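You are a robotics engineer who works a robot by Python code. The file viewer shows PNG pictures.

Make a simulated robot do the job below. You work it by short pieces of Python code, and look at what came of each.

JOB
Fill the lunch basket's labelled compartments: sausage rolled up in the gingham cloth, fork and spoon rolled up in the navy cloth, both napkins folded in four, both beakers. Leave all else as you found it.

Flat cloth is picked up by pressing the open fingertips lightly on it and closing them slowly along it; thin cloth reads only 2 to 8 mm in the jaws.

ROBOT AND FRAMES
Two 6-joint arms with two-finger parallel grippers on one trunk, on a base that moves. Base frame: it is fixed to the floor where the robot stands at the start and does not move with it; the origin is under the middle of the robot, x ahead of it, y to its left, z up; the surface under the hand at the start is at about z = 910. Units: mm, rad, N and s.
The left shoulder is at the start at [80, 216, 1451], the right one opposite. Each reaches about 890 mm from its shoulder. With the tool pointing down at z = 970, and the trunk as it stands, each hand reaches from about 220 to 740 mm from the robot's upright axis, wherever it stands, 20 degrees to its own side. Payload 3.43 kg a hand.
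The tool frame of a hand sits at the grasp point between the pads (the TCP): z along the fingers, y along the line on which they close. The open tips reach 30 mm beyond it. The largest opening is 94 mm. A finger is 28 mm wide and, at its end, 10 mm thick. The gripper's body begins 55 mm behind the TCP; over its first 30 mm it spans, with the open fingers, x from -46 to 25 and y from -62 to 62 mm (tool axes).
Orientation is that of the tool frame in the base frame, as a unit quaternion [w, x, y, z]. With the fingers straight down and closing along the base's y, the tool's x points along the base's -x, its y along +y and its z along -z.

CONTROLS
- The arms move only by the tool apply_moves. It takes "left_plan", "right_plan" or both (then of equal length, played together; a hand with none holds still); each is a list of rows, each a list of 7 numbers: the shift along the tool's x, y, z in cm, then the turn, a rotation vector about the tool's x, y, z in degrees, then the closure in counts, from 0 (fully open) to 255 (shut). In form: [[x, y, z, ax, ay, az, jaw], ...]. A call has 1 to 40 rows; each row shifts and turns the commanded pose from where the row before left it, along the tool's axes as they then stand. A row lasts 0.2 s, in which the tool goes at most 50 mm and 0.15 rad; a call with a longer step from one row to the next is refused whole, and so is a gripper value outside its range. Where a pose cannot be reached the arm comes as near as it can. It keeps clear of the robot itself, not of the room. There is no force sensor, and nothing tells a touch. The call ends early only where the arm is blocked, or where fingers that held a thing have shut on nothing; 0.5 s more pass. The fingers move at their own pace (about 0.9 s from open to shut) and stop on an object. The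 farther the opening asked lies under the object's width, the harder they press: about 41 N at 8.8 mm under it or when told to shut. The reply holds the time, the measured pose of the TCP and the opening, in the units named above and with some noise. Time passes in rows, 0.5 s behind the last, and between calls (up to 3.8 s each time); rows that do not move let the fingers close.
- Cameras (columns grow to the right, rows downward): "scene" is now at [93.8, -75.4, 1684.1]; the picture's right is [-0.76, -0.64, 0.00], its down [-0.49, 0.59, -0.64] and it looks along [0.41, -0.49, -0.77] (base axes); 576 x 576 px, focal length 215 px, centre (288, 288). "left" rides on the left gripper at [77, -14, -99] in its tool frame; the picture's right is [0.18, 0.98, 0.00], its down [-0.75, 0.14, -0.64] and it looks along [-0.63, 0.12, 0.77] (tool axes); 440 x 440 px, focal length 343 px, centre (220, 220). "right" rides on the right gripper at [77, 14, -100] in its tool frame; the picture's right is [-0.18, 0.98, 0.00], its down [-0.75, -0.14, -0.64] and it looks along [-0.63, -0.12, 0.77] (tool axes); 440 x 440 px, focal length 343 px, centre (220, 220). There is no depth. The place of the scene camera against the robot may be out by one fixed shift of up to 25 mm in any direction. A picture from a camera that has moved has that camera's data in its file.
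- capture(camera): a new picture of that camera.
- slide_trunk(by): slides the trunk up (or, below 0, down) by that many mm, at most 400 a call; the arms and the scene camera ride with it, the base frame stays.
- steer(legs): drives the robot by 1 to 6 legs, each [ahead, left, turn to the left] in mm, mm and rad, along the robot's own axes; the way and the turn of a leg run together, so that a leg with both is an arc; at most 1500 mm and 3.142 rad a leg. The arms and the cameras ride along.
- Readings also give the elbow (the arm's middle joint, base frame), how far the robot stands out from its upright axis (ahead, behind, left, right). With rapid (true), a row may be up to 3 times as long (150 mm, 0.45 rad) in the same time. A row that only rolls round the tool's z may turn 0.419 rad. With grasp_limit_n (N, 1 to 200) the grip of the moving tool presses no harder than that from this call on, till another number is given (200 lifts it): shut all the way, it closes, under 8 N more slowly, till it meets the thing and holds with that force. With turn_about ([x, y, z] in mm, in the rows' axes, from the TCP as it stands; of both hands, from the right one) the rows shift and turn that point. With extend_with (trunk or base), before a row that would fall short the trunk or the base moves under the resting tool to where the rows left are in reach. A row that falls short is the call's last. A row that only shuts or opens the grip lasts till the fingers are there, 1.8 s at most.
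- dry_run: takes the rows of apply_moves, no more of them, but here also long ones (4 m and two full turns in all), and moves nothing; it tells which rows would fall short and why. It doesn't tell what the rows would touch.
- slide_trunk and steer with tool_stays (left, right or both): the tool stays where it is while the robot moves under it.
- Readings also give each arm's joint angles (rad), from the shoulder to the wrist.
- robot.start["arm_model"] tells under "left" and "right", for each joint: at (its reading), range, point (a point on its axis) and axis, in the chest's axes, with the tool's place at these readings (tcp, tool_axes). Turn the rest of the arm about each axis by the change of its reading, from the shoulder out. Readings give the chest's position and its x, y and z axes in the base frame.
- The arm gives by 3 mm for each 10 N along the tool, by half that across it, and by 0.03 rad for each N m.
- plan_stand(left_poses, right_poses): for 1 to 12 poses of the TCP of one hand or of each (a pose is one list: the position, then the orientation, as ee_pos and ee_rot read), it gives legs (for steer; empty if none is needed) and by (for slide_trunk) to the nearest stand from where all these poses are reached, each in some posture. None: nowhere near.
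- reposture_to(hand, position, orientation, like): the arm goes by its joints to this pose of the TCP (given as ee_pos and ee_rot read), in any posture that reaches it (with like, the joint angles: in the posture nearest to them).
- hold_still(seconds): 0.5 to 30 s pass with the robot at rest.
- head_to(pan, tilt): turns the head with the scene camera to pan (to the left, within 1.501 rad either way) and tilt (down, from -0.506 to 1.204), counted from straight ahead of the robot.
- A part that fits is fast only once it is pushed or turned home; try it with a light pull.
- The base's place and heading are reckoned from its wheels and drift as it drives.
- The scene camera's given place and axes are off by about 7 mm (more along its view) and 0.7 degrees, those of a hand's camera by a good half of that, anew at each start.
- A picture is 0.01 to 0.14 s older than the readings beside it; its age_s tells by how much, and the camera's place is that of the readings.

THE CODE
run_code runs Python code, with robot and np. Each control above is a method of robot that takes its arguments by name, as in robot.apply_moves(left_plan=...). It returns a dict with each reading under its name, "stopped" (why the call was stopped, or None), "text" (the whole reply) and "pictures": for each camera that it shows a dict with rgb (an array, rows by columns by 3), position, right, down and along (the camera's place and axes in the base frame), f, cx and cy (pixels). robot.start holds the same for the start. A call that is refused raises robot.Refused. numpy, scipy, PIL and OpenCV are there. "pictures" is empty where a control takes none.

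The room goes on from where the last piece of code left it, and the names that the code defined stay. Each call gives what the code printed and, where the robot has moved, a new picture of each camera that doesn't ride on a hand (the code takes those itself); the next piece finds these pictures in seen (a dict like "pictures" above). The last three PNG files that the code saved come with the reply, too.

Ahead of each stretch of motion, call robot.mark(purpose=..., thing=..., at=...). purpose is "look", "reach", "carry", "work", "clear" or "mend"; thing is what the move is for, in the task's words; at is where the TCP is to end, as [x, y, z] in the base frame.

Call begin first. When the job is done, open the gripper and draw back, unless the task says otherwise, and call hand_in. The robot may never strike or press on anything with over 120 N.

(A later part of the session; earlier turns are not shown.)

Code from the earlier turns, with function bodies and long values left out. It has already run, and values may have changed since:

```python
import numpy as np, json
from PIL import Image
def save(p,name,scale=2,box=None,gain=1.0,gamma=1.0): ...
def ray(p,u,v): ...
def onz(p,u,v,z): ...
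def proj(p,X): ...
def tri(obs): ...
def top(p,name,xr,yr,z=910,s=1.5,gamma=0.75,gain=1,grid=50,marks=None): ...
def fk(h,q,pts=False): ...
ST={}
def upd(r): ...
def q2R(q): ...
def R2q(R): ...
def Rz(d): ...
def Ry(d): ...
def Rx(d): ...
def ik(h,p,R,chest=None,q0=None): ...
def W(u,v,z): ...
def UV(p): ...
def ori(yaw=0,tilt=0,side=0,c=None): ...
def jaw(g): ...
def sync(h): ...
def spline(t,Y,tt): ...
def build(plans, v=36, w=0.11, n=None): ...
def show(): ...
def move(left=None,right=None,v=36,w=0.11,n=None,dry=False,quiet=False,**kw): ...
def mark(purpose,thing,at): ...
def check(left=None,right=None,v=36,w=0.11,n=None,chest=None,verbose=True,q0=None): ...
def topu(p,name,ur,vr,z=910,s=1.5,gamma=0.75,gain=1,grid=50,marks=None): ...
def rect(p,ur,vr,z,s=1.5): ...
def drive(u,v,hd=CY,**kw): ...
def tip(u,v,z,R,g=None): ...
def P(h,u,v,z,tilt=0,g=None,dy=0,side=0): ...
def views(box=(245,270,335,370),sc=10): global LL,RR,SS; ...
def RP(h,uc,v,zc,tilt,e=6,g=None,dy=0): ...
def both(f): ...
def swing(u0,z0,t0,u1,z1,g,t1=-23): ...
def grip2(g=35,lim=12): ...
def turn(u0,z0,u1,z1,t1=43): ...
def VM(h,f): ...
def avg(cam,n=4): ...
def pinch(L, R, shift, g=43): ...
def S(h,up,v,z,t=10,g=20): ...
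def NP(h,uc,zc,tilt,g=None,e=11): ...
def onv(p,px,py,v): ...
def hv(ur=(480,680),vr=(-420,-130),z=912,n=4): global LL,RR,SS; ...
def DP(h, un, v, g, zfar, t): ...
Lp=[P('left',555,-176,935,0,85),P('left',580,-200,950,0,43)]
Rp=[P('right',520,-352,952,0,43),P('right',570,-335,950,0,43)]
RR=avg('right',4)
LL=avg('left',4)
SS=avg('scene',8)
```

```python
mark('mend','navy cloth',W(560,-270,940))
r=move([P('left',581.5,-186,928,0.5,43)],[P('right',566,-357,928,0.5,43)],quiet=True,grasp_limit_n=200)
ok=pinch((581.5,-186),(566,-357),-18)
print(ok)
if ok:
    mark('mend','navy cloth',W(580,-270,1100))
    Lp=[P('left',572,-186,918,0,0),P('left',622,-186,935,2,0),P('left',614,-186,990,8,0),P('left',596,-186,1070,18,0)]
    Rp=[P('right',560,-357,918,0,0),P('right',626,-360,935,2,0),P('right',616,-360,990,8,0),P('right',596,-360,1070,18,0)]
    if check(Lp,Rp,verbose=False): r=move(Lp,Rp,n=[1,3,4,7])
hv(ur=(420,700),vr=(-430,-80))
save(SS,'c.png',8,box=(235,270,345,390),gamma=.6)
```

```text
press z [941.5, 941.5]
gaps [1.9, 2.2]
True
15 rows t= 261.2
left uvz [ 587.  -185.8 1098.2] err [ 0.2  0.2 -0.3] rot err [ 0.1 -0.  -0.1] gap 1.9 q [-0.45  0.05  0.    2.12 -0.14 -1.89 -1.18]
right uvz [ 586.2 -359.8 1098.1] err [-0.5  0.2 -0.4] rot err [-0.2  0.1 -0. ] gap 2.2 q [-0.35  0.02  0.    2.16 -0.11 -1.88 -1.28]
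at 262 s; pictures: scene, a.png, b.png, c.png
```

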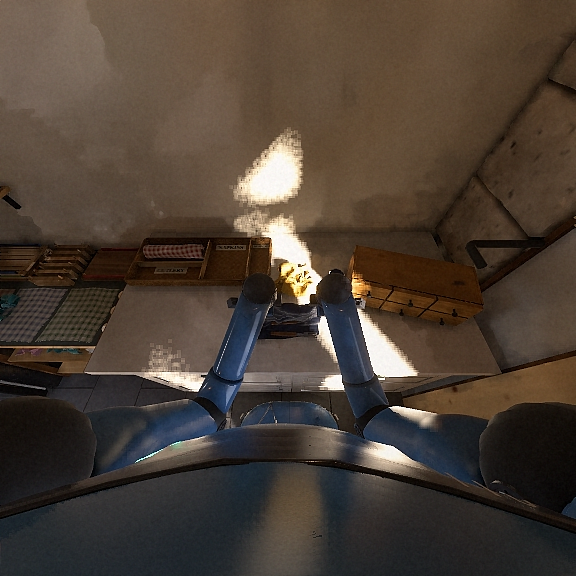

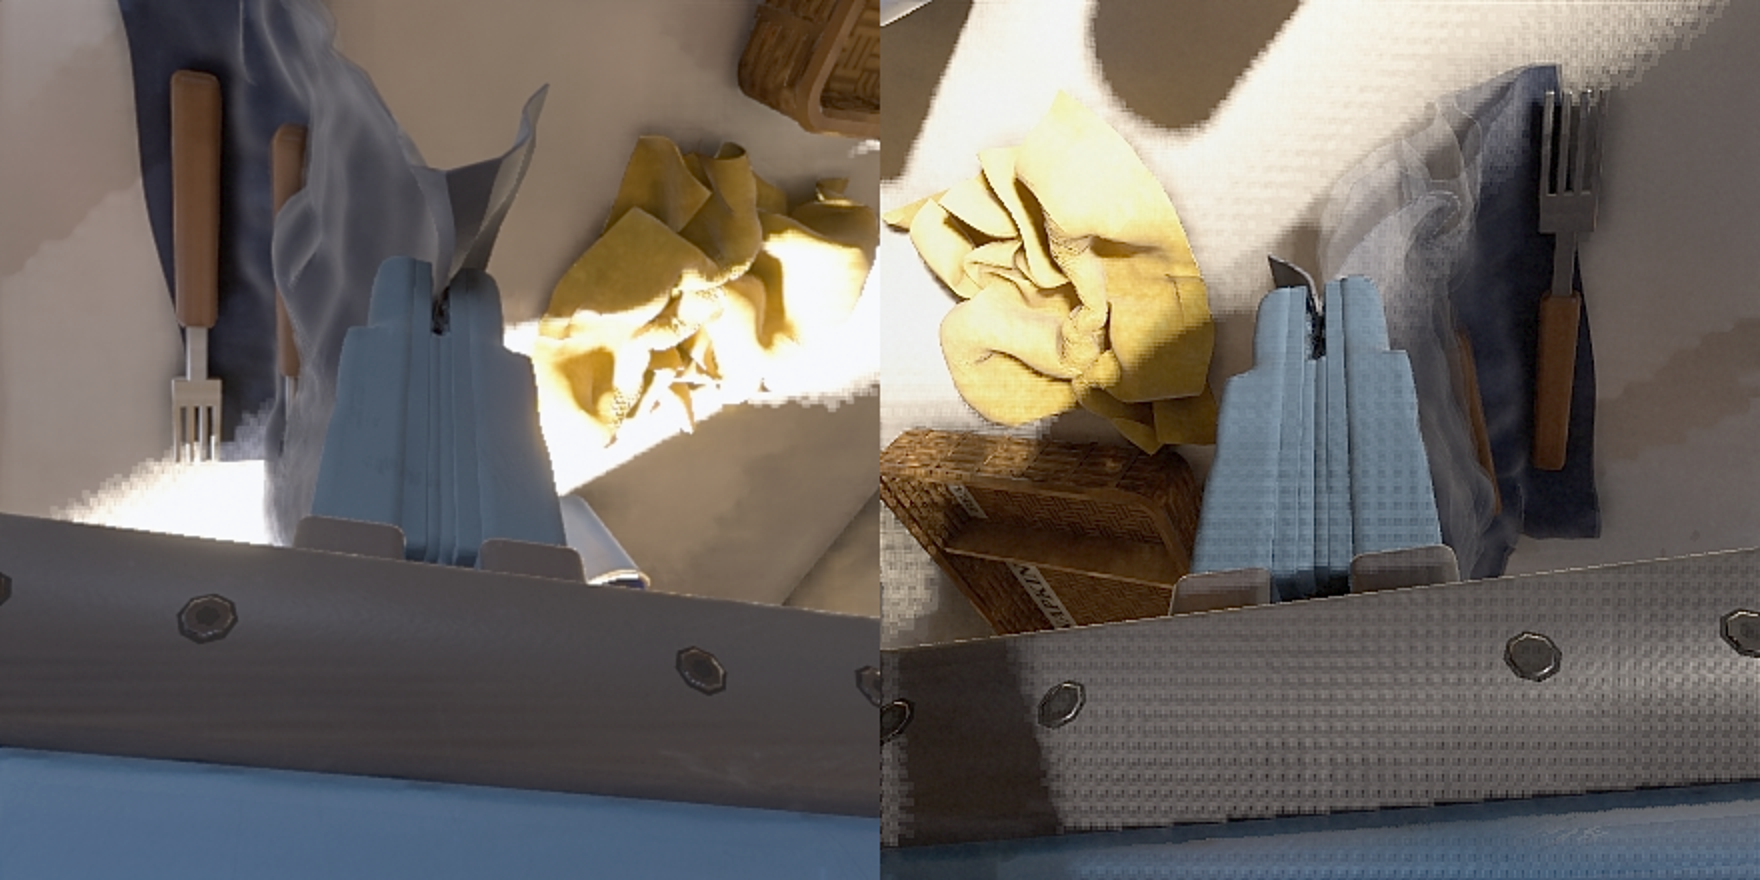

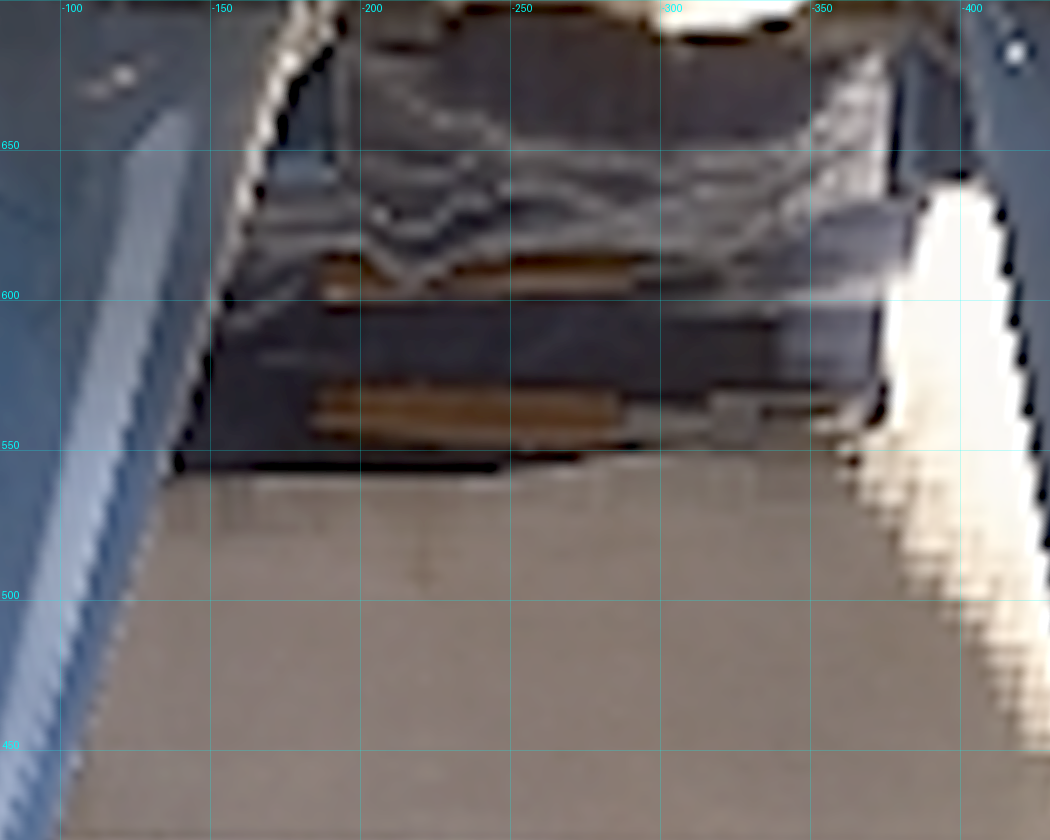

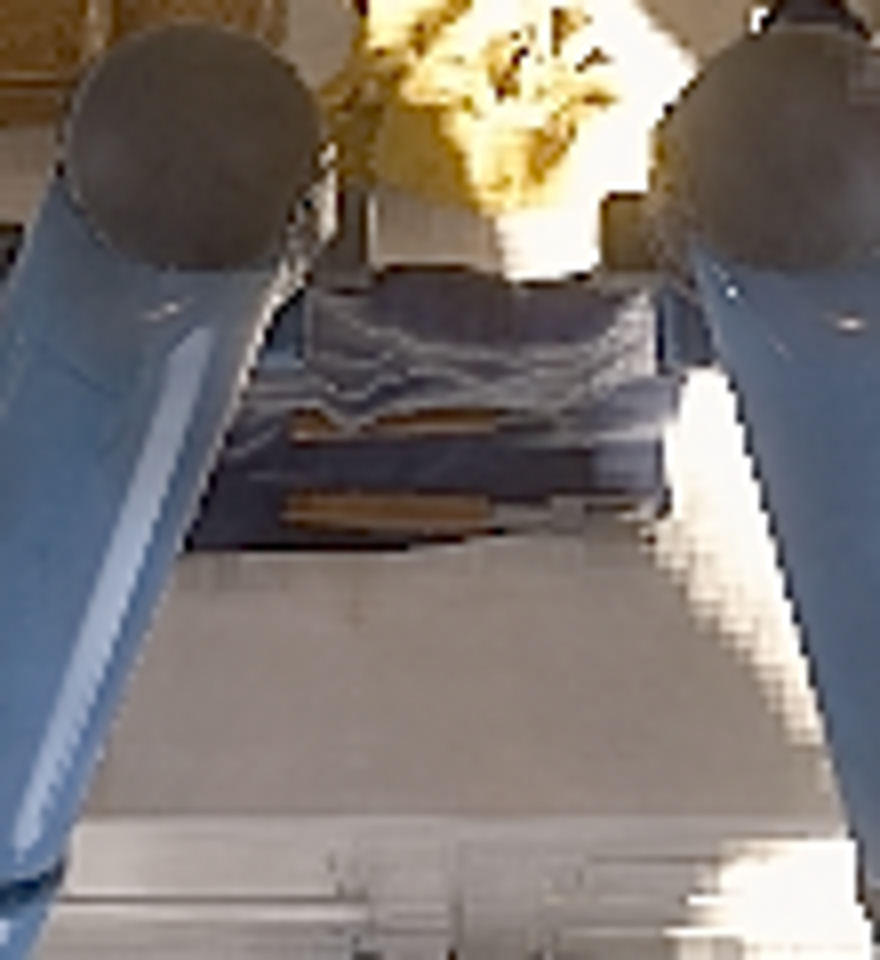

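```python
mark('mend','navy cloth',W(696,-270,950))
def f(h):
    v={'left':-186,'right':-360}[h]
    return [P(h,655,v,1052,14,0),P(h,696,v,1005,7,0),P(h,698,v,960,2,0),P(h,697,v,921,0,0)]
Lp,Rp=both(f)
if check(Lp,Rp,verbose=False): r=move(Lp,Rp,v=30,quiet=True)
Lp=[P('left',694,-186,922,0,16),P('left',690,-188,962,0,22),P('left',610,-215,962,0,32)]
Rp=[P('right',694,-360,922,0,16),P('right',690,-360,962,0,22),P('right',612,-362,962,0,60)]
r=move(Lp,Rp,n=[3,2,4])
RR=avg('right',4);LL=avg('left',4);SS=avg('scene',8)
topu(RR,'a.png',(520,730),(-430,-130),z=914,s=3.3,gamma=.55,grid=20)
topu(LL,'b.png',(520,730),(-400,-100),z=918,s=3.3,gamma=.55,grid=20)
Image.fromarray(np.hstack([(((LL['rgb']/255)**.65)*255).astype(np.uint8),(((RR['rgb']/255)**.65)*255).astype(np.uint8)])).resize((1760,880),Image.BICUBIC).save('c.png')
```

```text
9 rows t= 267.3
left uvz [ 610.3 -215.1  992. ] err [ 0.3 -0.1  0. ] rot err [-0.1  0.1 -0. ] gap 32.9 q [-0.42  0.21  0.    1.6   0.   -1.82 -1.14]
right uvz [ 611.7 -361.6  991.8] err [-0.3  0.4 -0.2] rot err [-0.2  0.   0.1] gap 60.3 q [-0.27  0.16  0.    1.68 -0.   -1.83 -1.31]
at 267 s; pictures: scene, a.png, b.png, c.png
```

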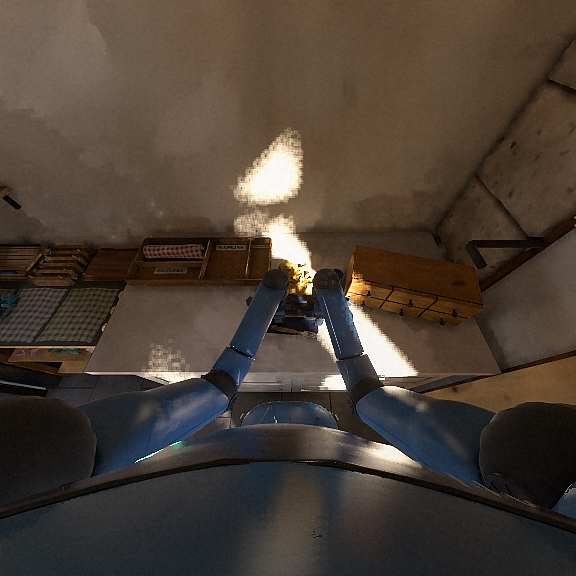

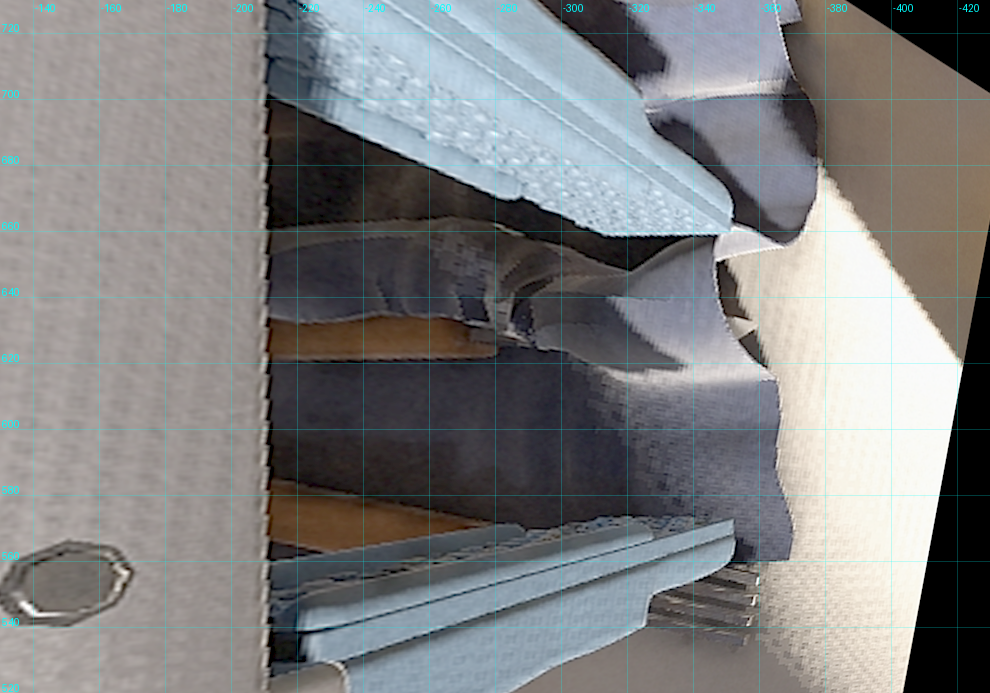

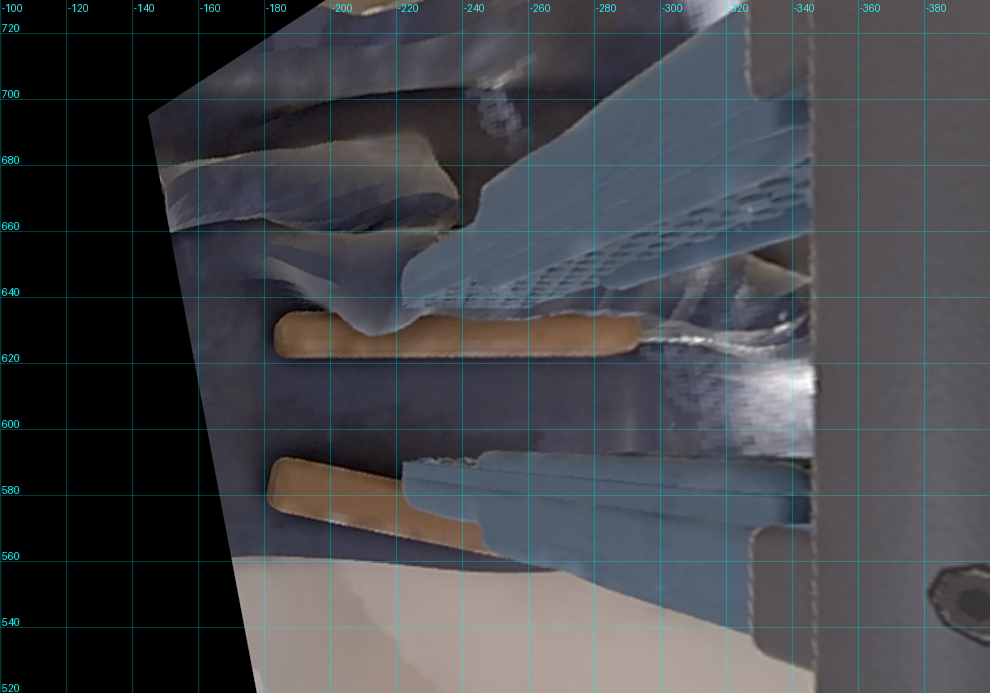

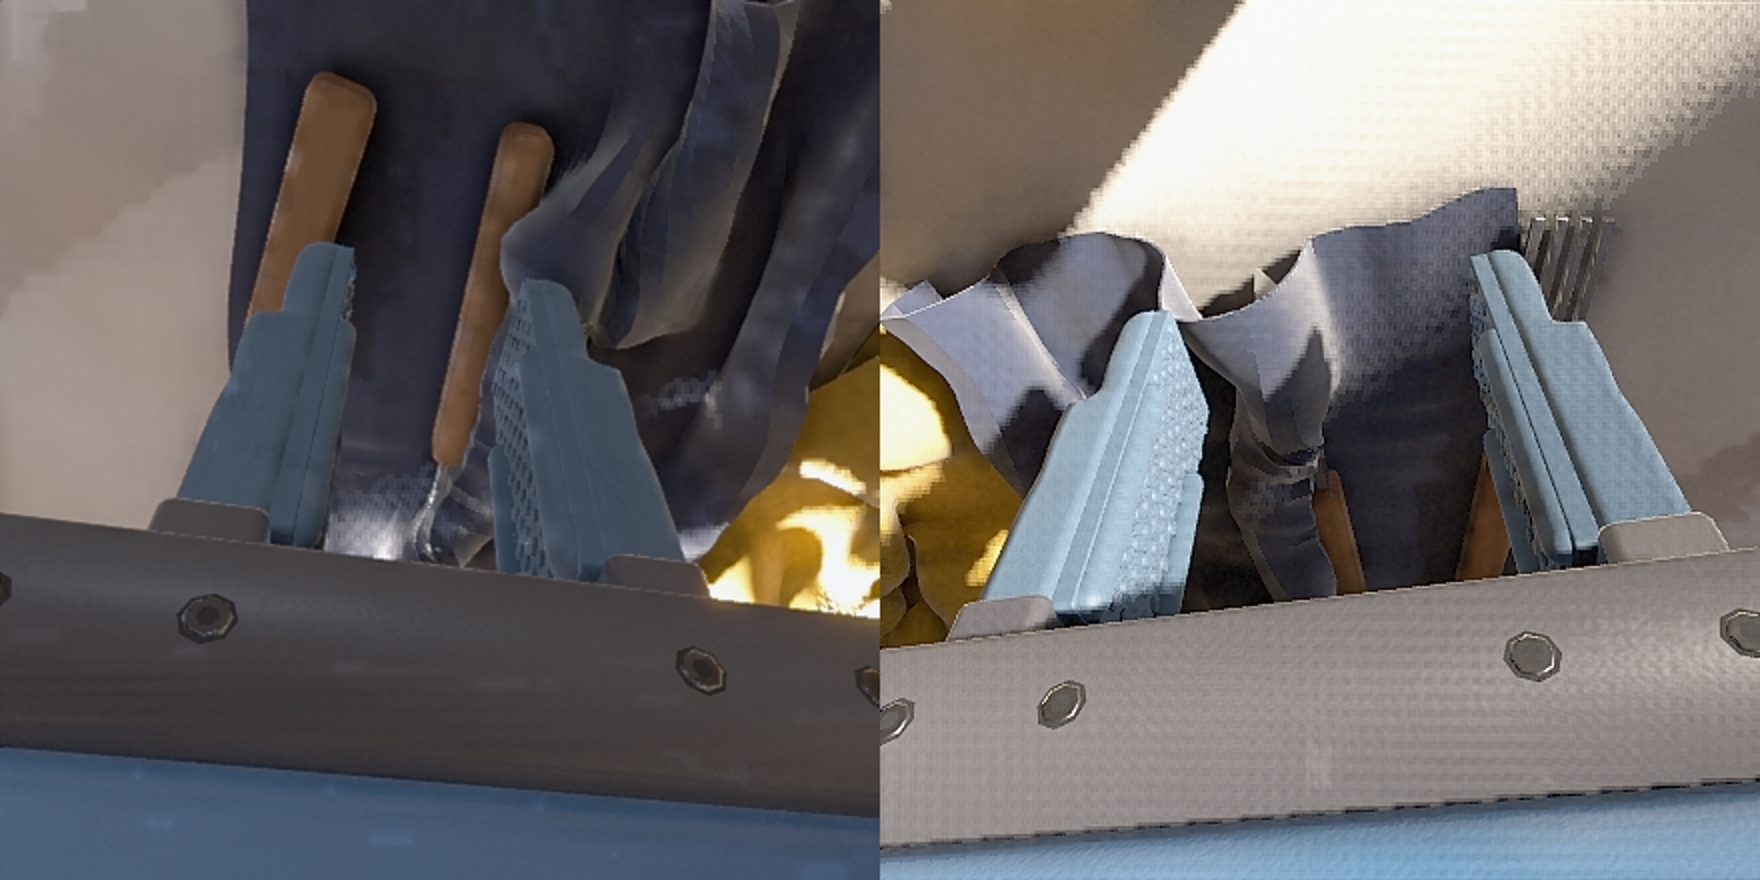

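```python
mark('mend','spoon',W(628,-198,943))
Lp=[P('left',626,-198,940,0,12),P('left',627,-198,926,0,14),P('left',628,-198,920,0,24),P('left',628,-198,912.6,0,24)]
Rp=[P('right',637,-352,948,0,56),P('right',637,-352,930,0,56),P('right',637,-352,916,0,56),P('right',637,-352,904.5,0,56)]
r=move(Lp,Rp,n=[3,2,2,2],quiet=True)
r=move([P('left',628,-198,912.6,0,0)],None,n=[2],grasp_limit_n=200)
hv(ur=(520,760),vr=(-430,-80))
```

```text
2 rows t= 271.2
left uvz [ 628.7 -198.6  944.3] err [ 0.7 -0.6  1.7] rot err [-0.1 -0.6 -0.2] gap 15.9 q [-0.37  0.23  0.    1.42 -0.   -1.65 -1.2 ]
right uvz [ 637.  -351.3  941.1] err [-0.   0.7  6.6] rot err [-0.2  0.   0.1] gap 56.6 q [-0.28  0.23  0.    1.42 -0.   -1.65 -1.3 ]
at 271 s; pictures: scene, a.png, b.png
```

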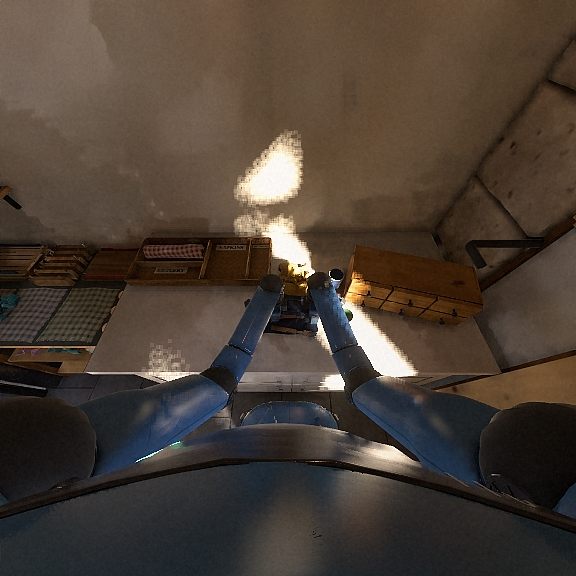

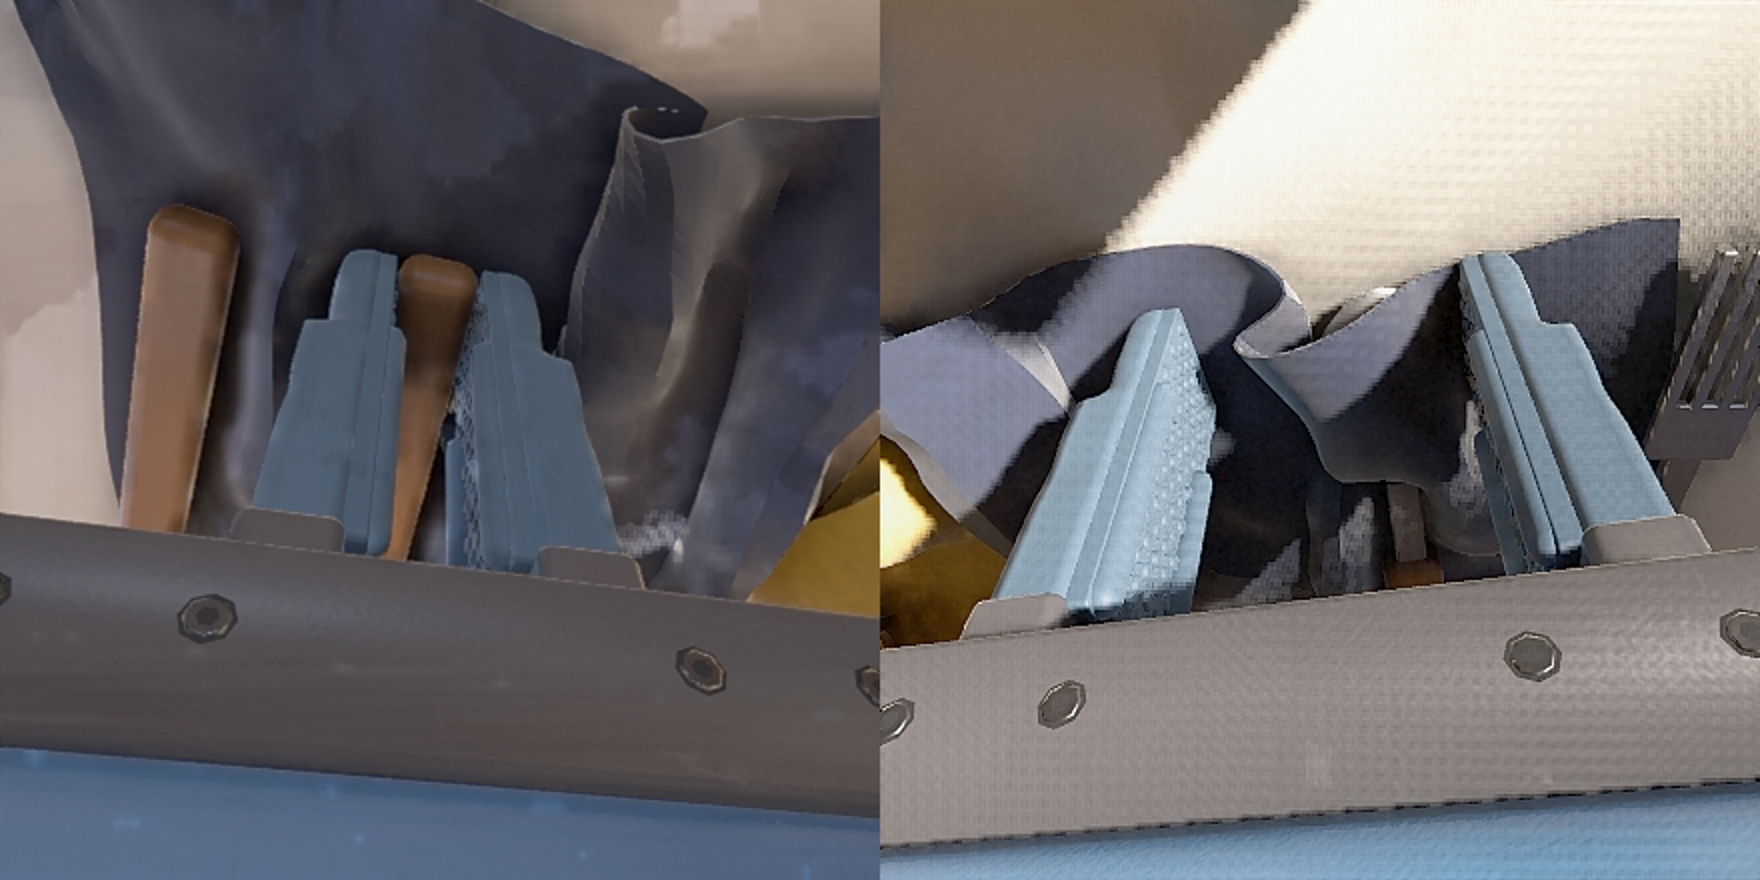

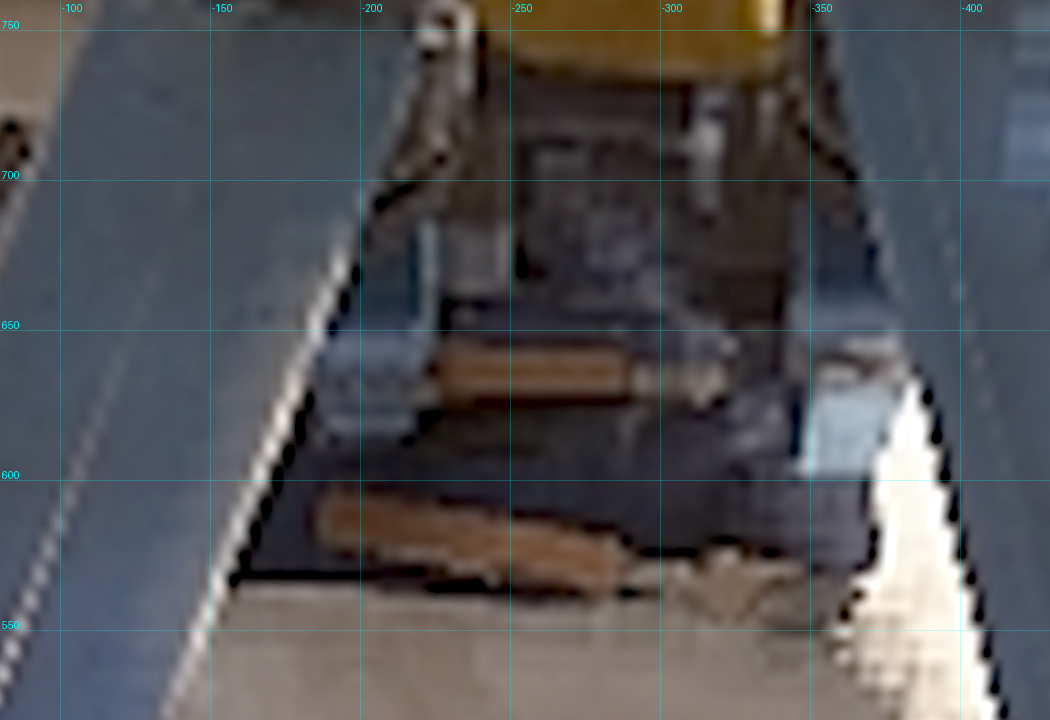

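```python
mark('mend','spoon',W(628,-150,950))
r=move([P('left',628,-190,917,0,0),P('left',628,-152,920,0,0)],None,n=[2,7])
hv(ur=(520,760),vr=(-430,-80))
```

```text
9 rows t= 273.4
left uvz [ 627.9 -156.   950.6] err [-0.1 -4.   0.6] rot err [-0.6 -0.2 -0.9] gap 15.5 q [-0.28  0.19  0.    1.5   0.01 -1.68 -1.3 ]
right uvz [ 637.5 -347.9  941.1] err [0.5 4.1 6.6] rot err [ 0.6 -0.2  0.5] gap 55.5 q [-0.28  0.23  0.    1.42  0.01 -1.64 -1.3 ]
at 273 s; pictures: scene, a.png, b.png
```

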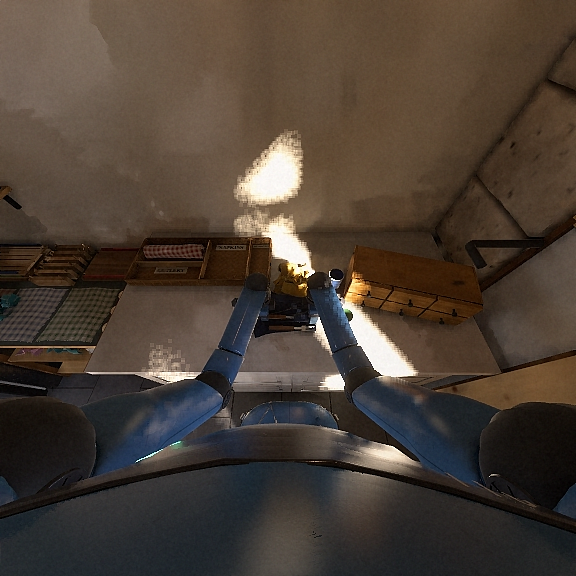

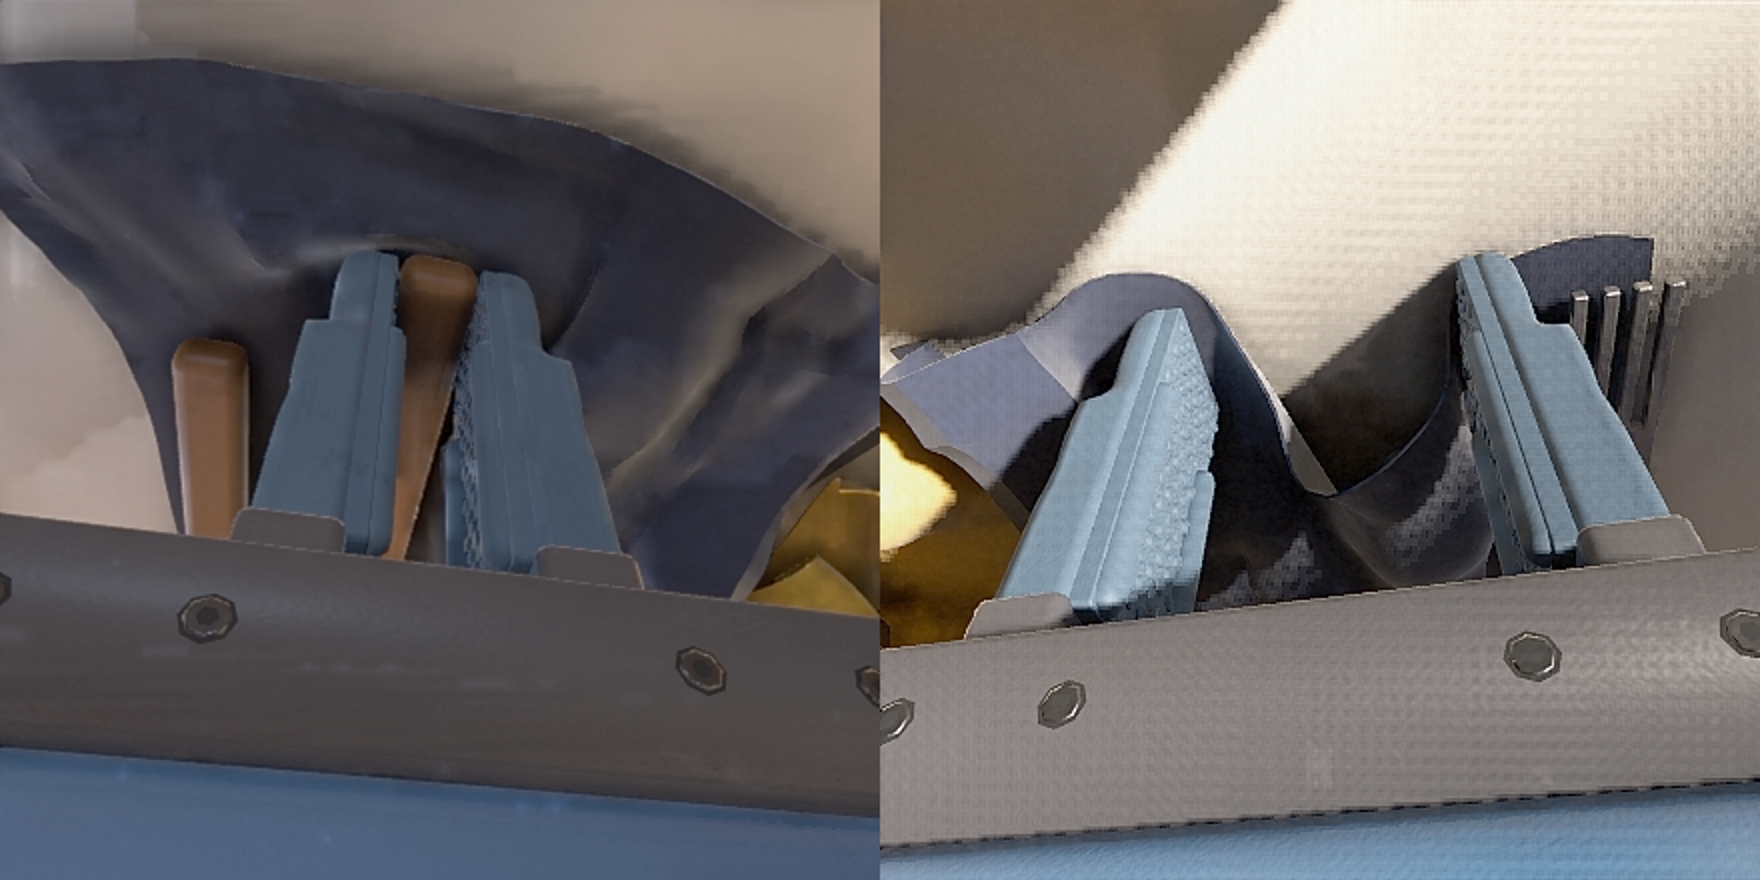

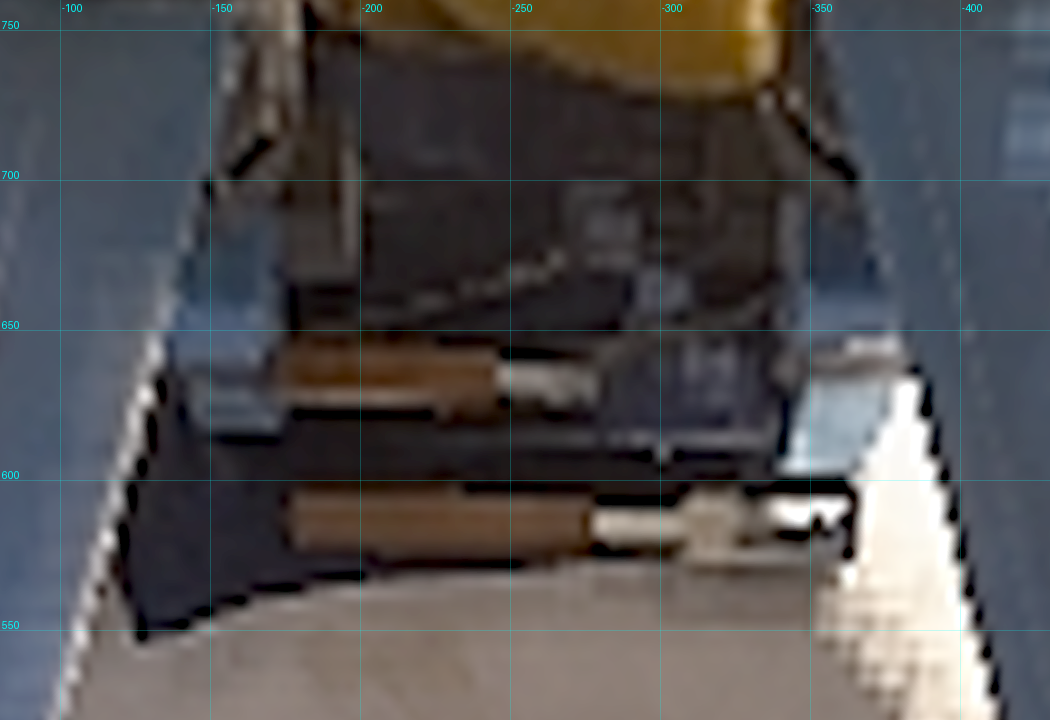

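```python
def SP(v,t,z=929,u=628): return RP('left',u,v,z,t,4,0)
Lp=[SP(-150,0),SP(-148,22),SP(-147,-20),SP(-146,0)]
Rp=[P('right',637,-352,899,0,56)]*4
r=move(Lp,Rp,n=[2,3,6,3])
hv(ur=(520,760),vr=(-430,-80))
```

```text
17 rows t= 277.1
left uvz [ 626.9 -151.5  955.9] err [-1.1 -5.5  0.9] rot err [-0.8 -0.1 -1.2] gap 15.5 q [-0.26  0.19  0.    1.52  0.01 -1.7  -1.32]
right uvz [ 637.4 -347.   941.1] err [ 0.4  5.  12.1] rot err [ 0.7 -0.3  0.3] gap 55.5 q [-0.28  0.23  0.    1.41  0.01 -1.64 -1.3 ]
at 277 s; pictures: scene, a.png, b.png
```

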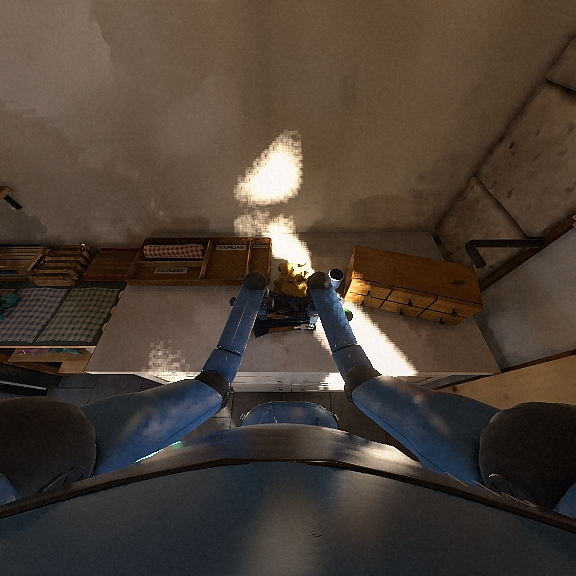

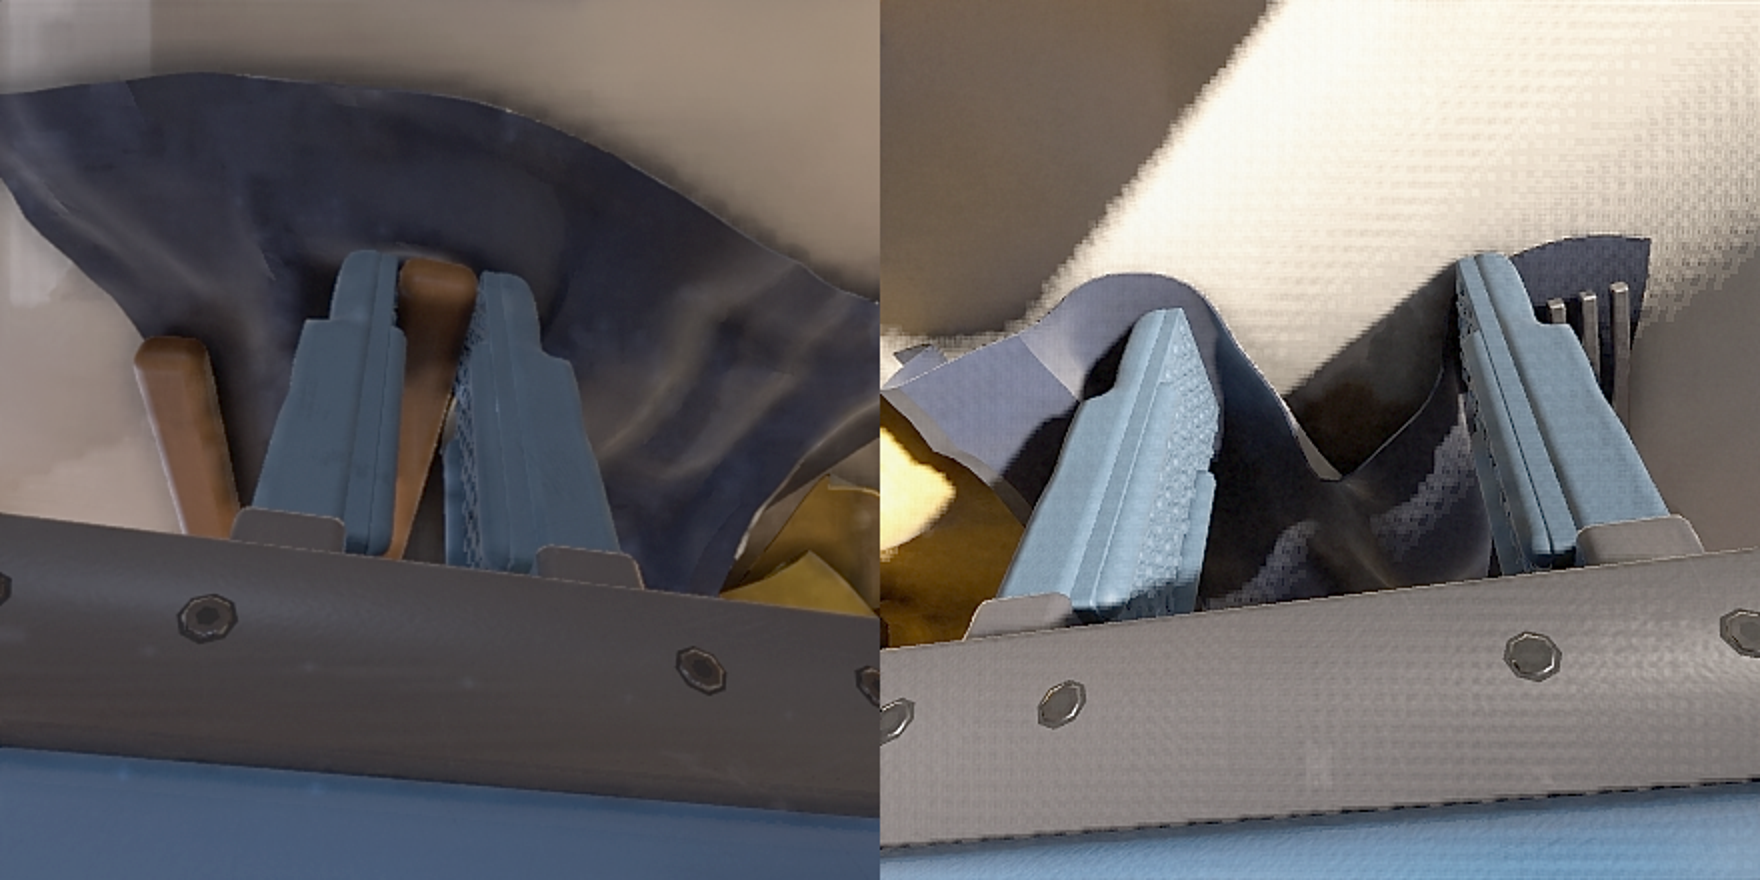

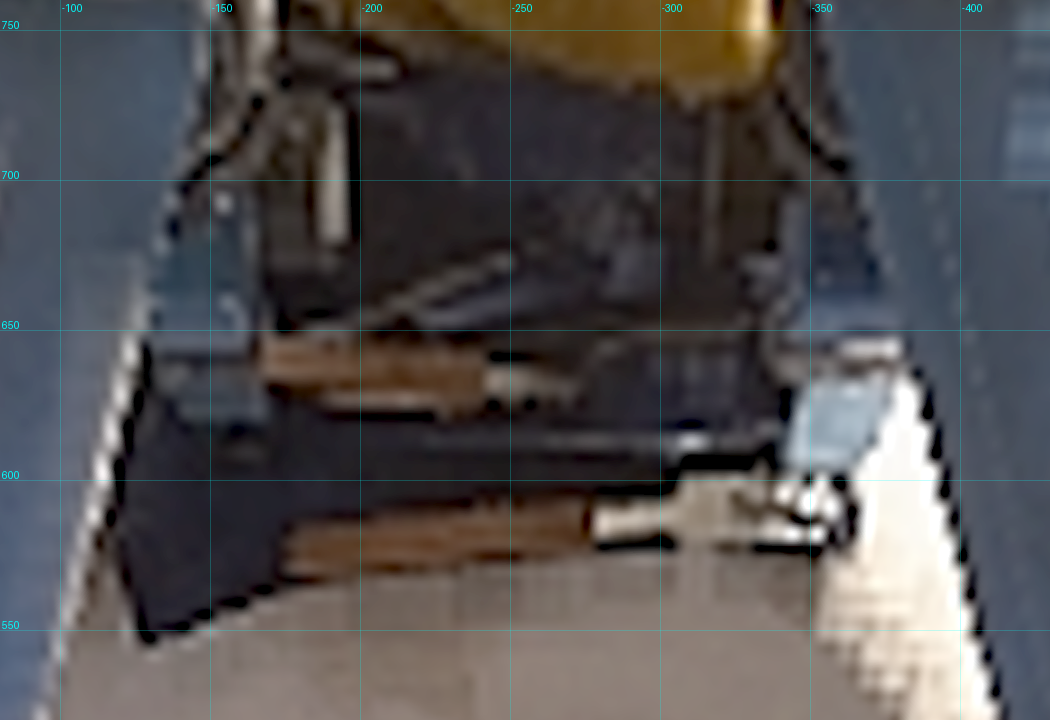

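```python
Lp=[P('left',628,-165,916,0,0),P('left',628,-168,910,0,0),P('left',628,-168,910,0,14),P('left',628,-168,910,0,36),P('left',628,-170,915,0,36),P('left',628,-170,915,0,12)]
Rp=[P('right',637,-352,904.5,0,56)]*6
r=move(Lp,Rp,n=[2,1,1,4,1,4],quiet=True)
r=move([P('left',628,-170,915,0,0),P('left',628,-166,921,0,0)],None,n=[1,2])
hv(ur=(520,760),vr=(-430,-80))
```

```text
3 rows t= 282.8
left uvz [ 628.2 -166.8  950.8] err [ 0.2 -0.8 -0.2] rot err [ 0.1 -0.2 -0. ] gap 16.3 q [-0.3   0.21  0.    1.48 -0.   -1.68 -1.26]
right uvz [ 637.3 -349.1  941.1] err [0.3 2.9 6.6] rot err [ 0.1 -0.1  0.1] gap 55.5 q [-0.28  0.23  0.    1.42  0.   -1.65 -1.3 ]
at 283 s; pictures: scene, a.png, b.png
```

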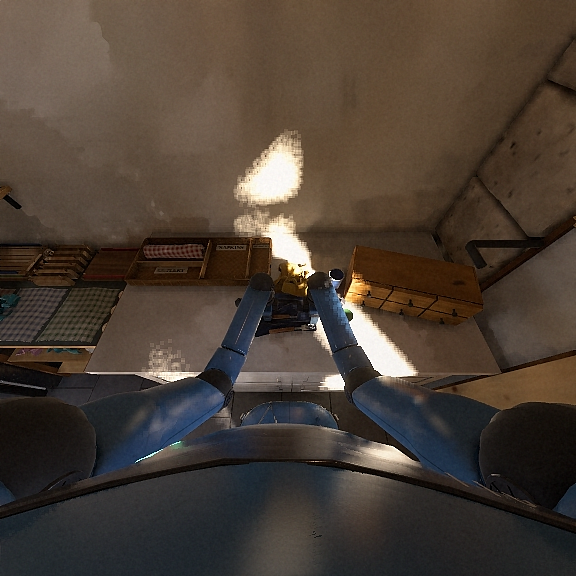

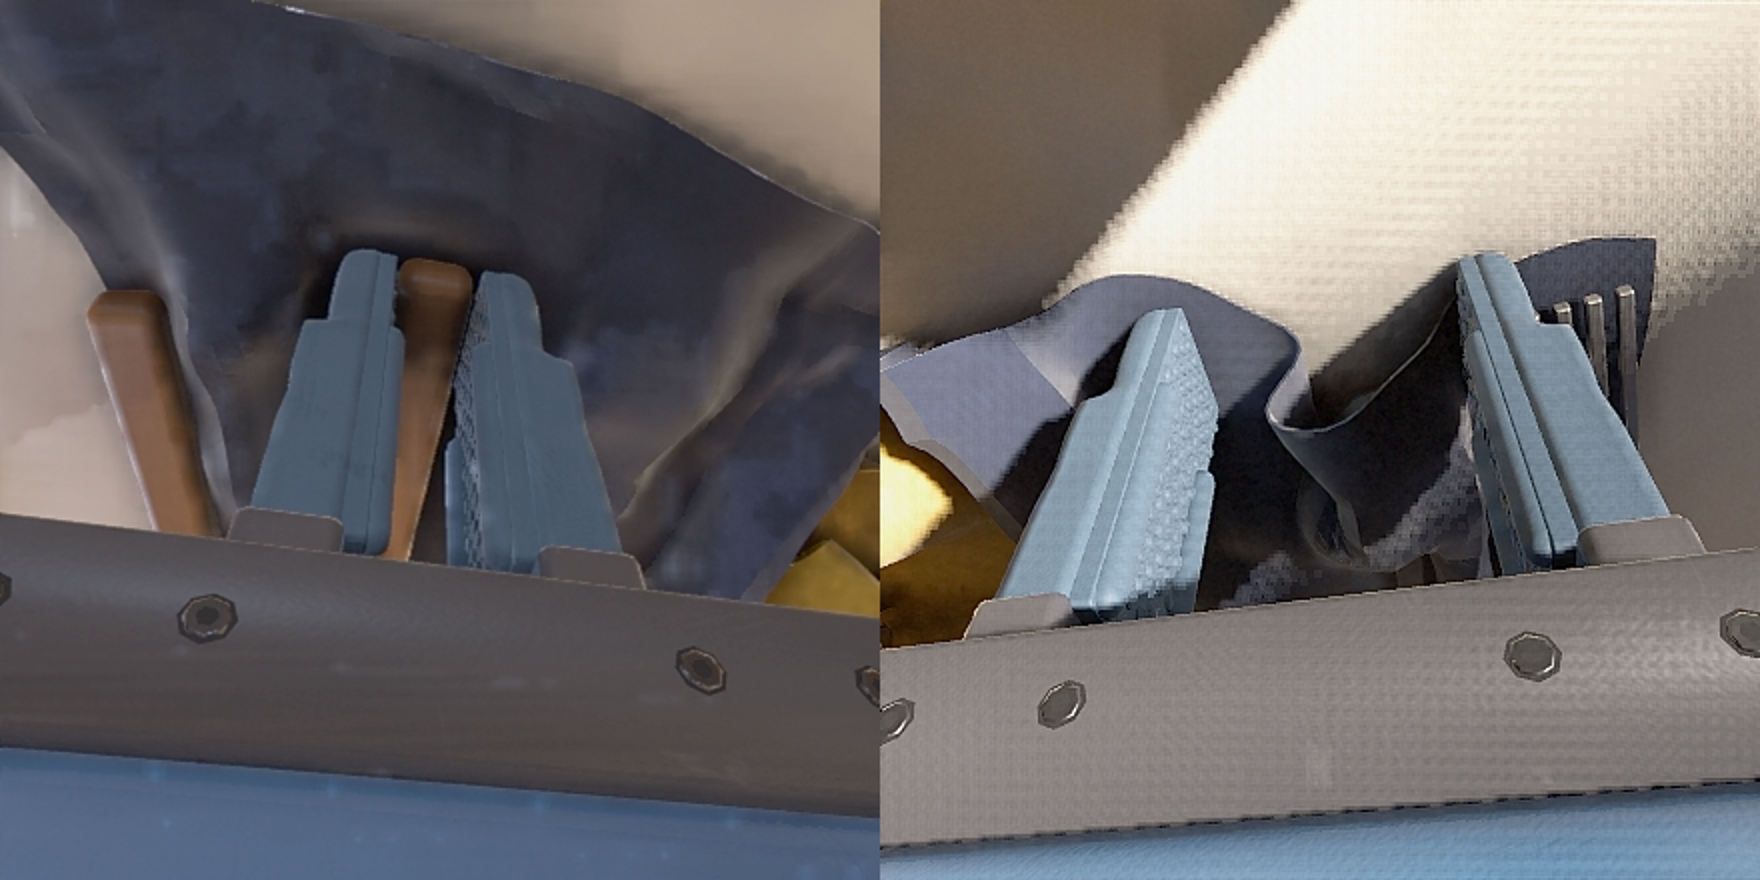

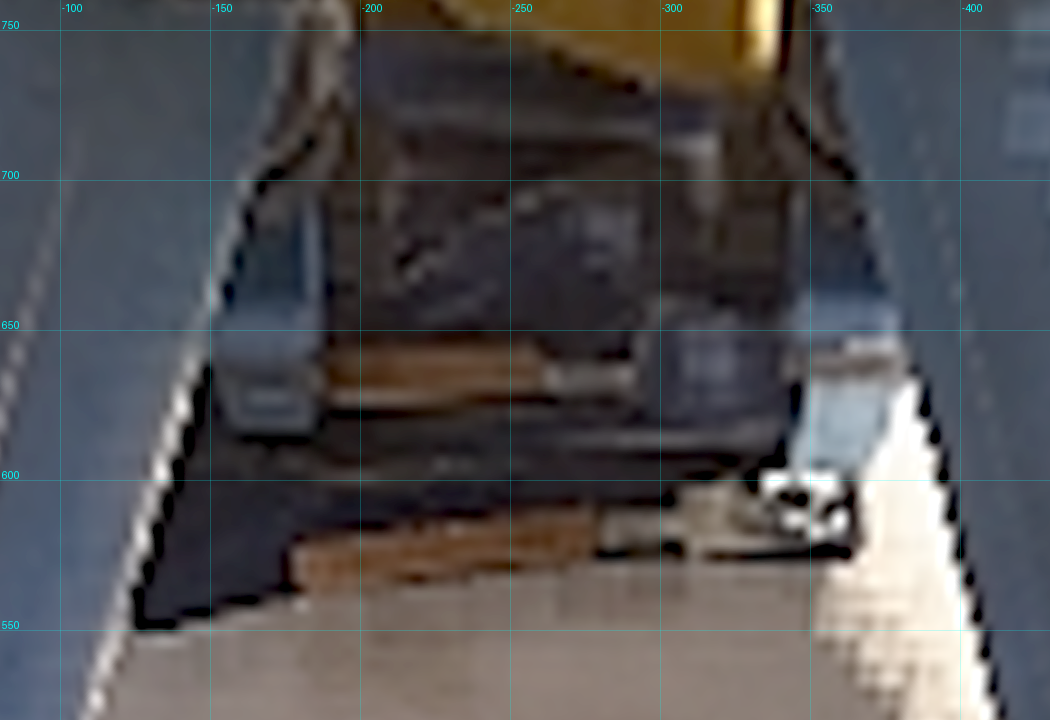

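```python
L0=LL
r=move([P('left',628,-160,930,0,0),P('left',628,-150,934,0,0)],None,n=[2,3])
hv(ur=(520,760),vr=(-430,-80))
```

```text
5 rows t= 284.2
left uvz [ 628.3 -151.4  963.6] err [ 0.3 -1.4 -0.4] rot err [ 0.2 -0.2 -0. ] gap 14.8 q [-0.27  0.19  0.    1.54 -0.   -1.73 -1.3 ]
right uvz [ 637.4 -349.1  941.1] err [0.4 2.9 6.6] rot err [ 0.3 -0.   0.1] gap 55.5 q [-0.28  0.23  0.    1.42  0.   -1.65 -1.3 ]
at 284 s; pictures: scene, a.png, b.png
```

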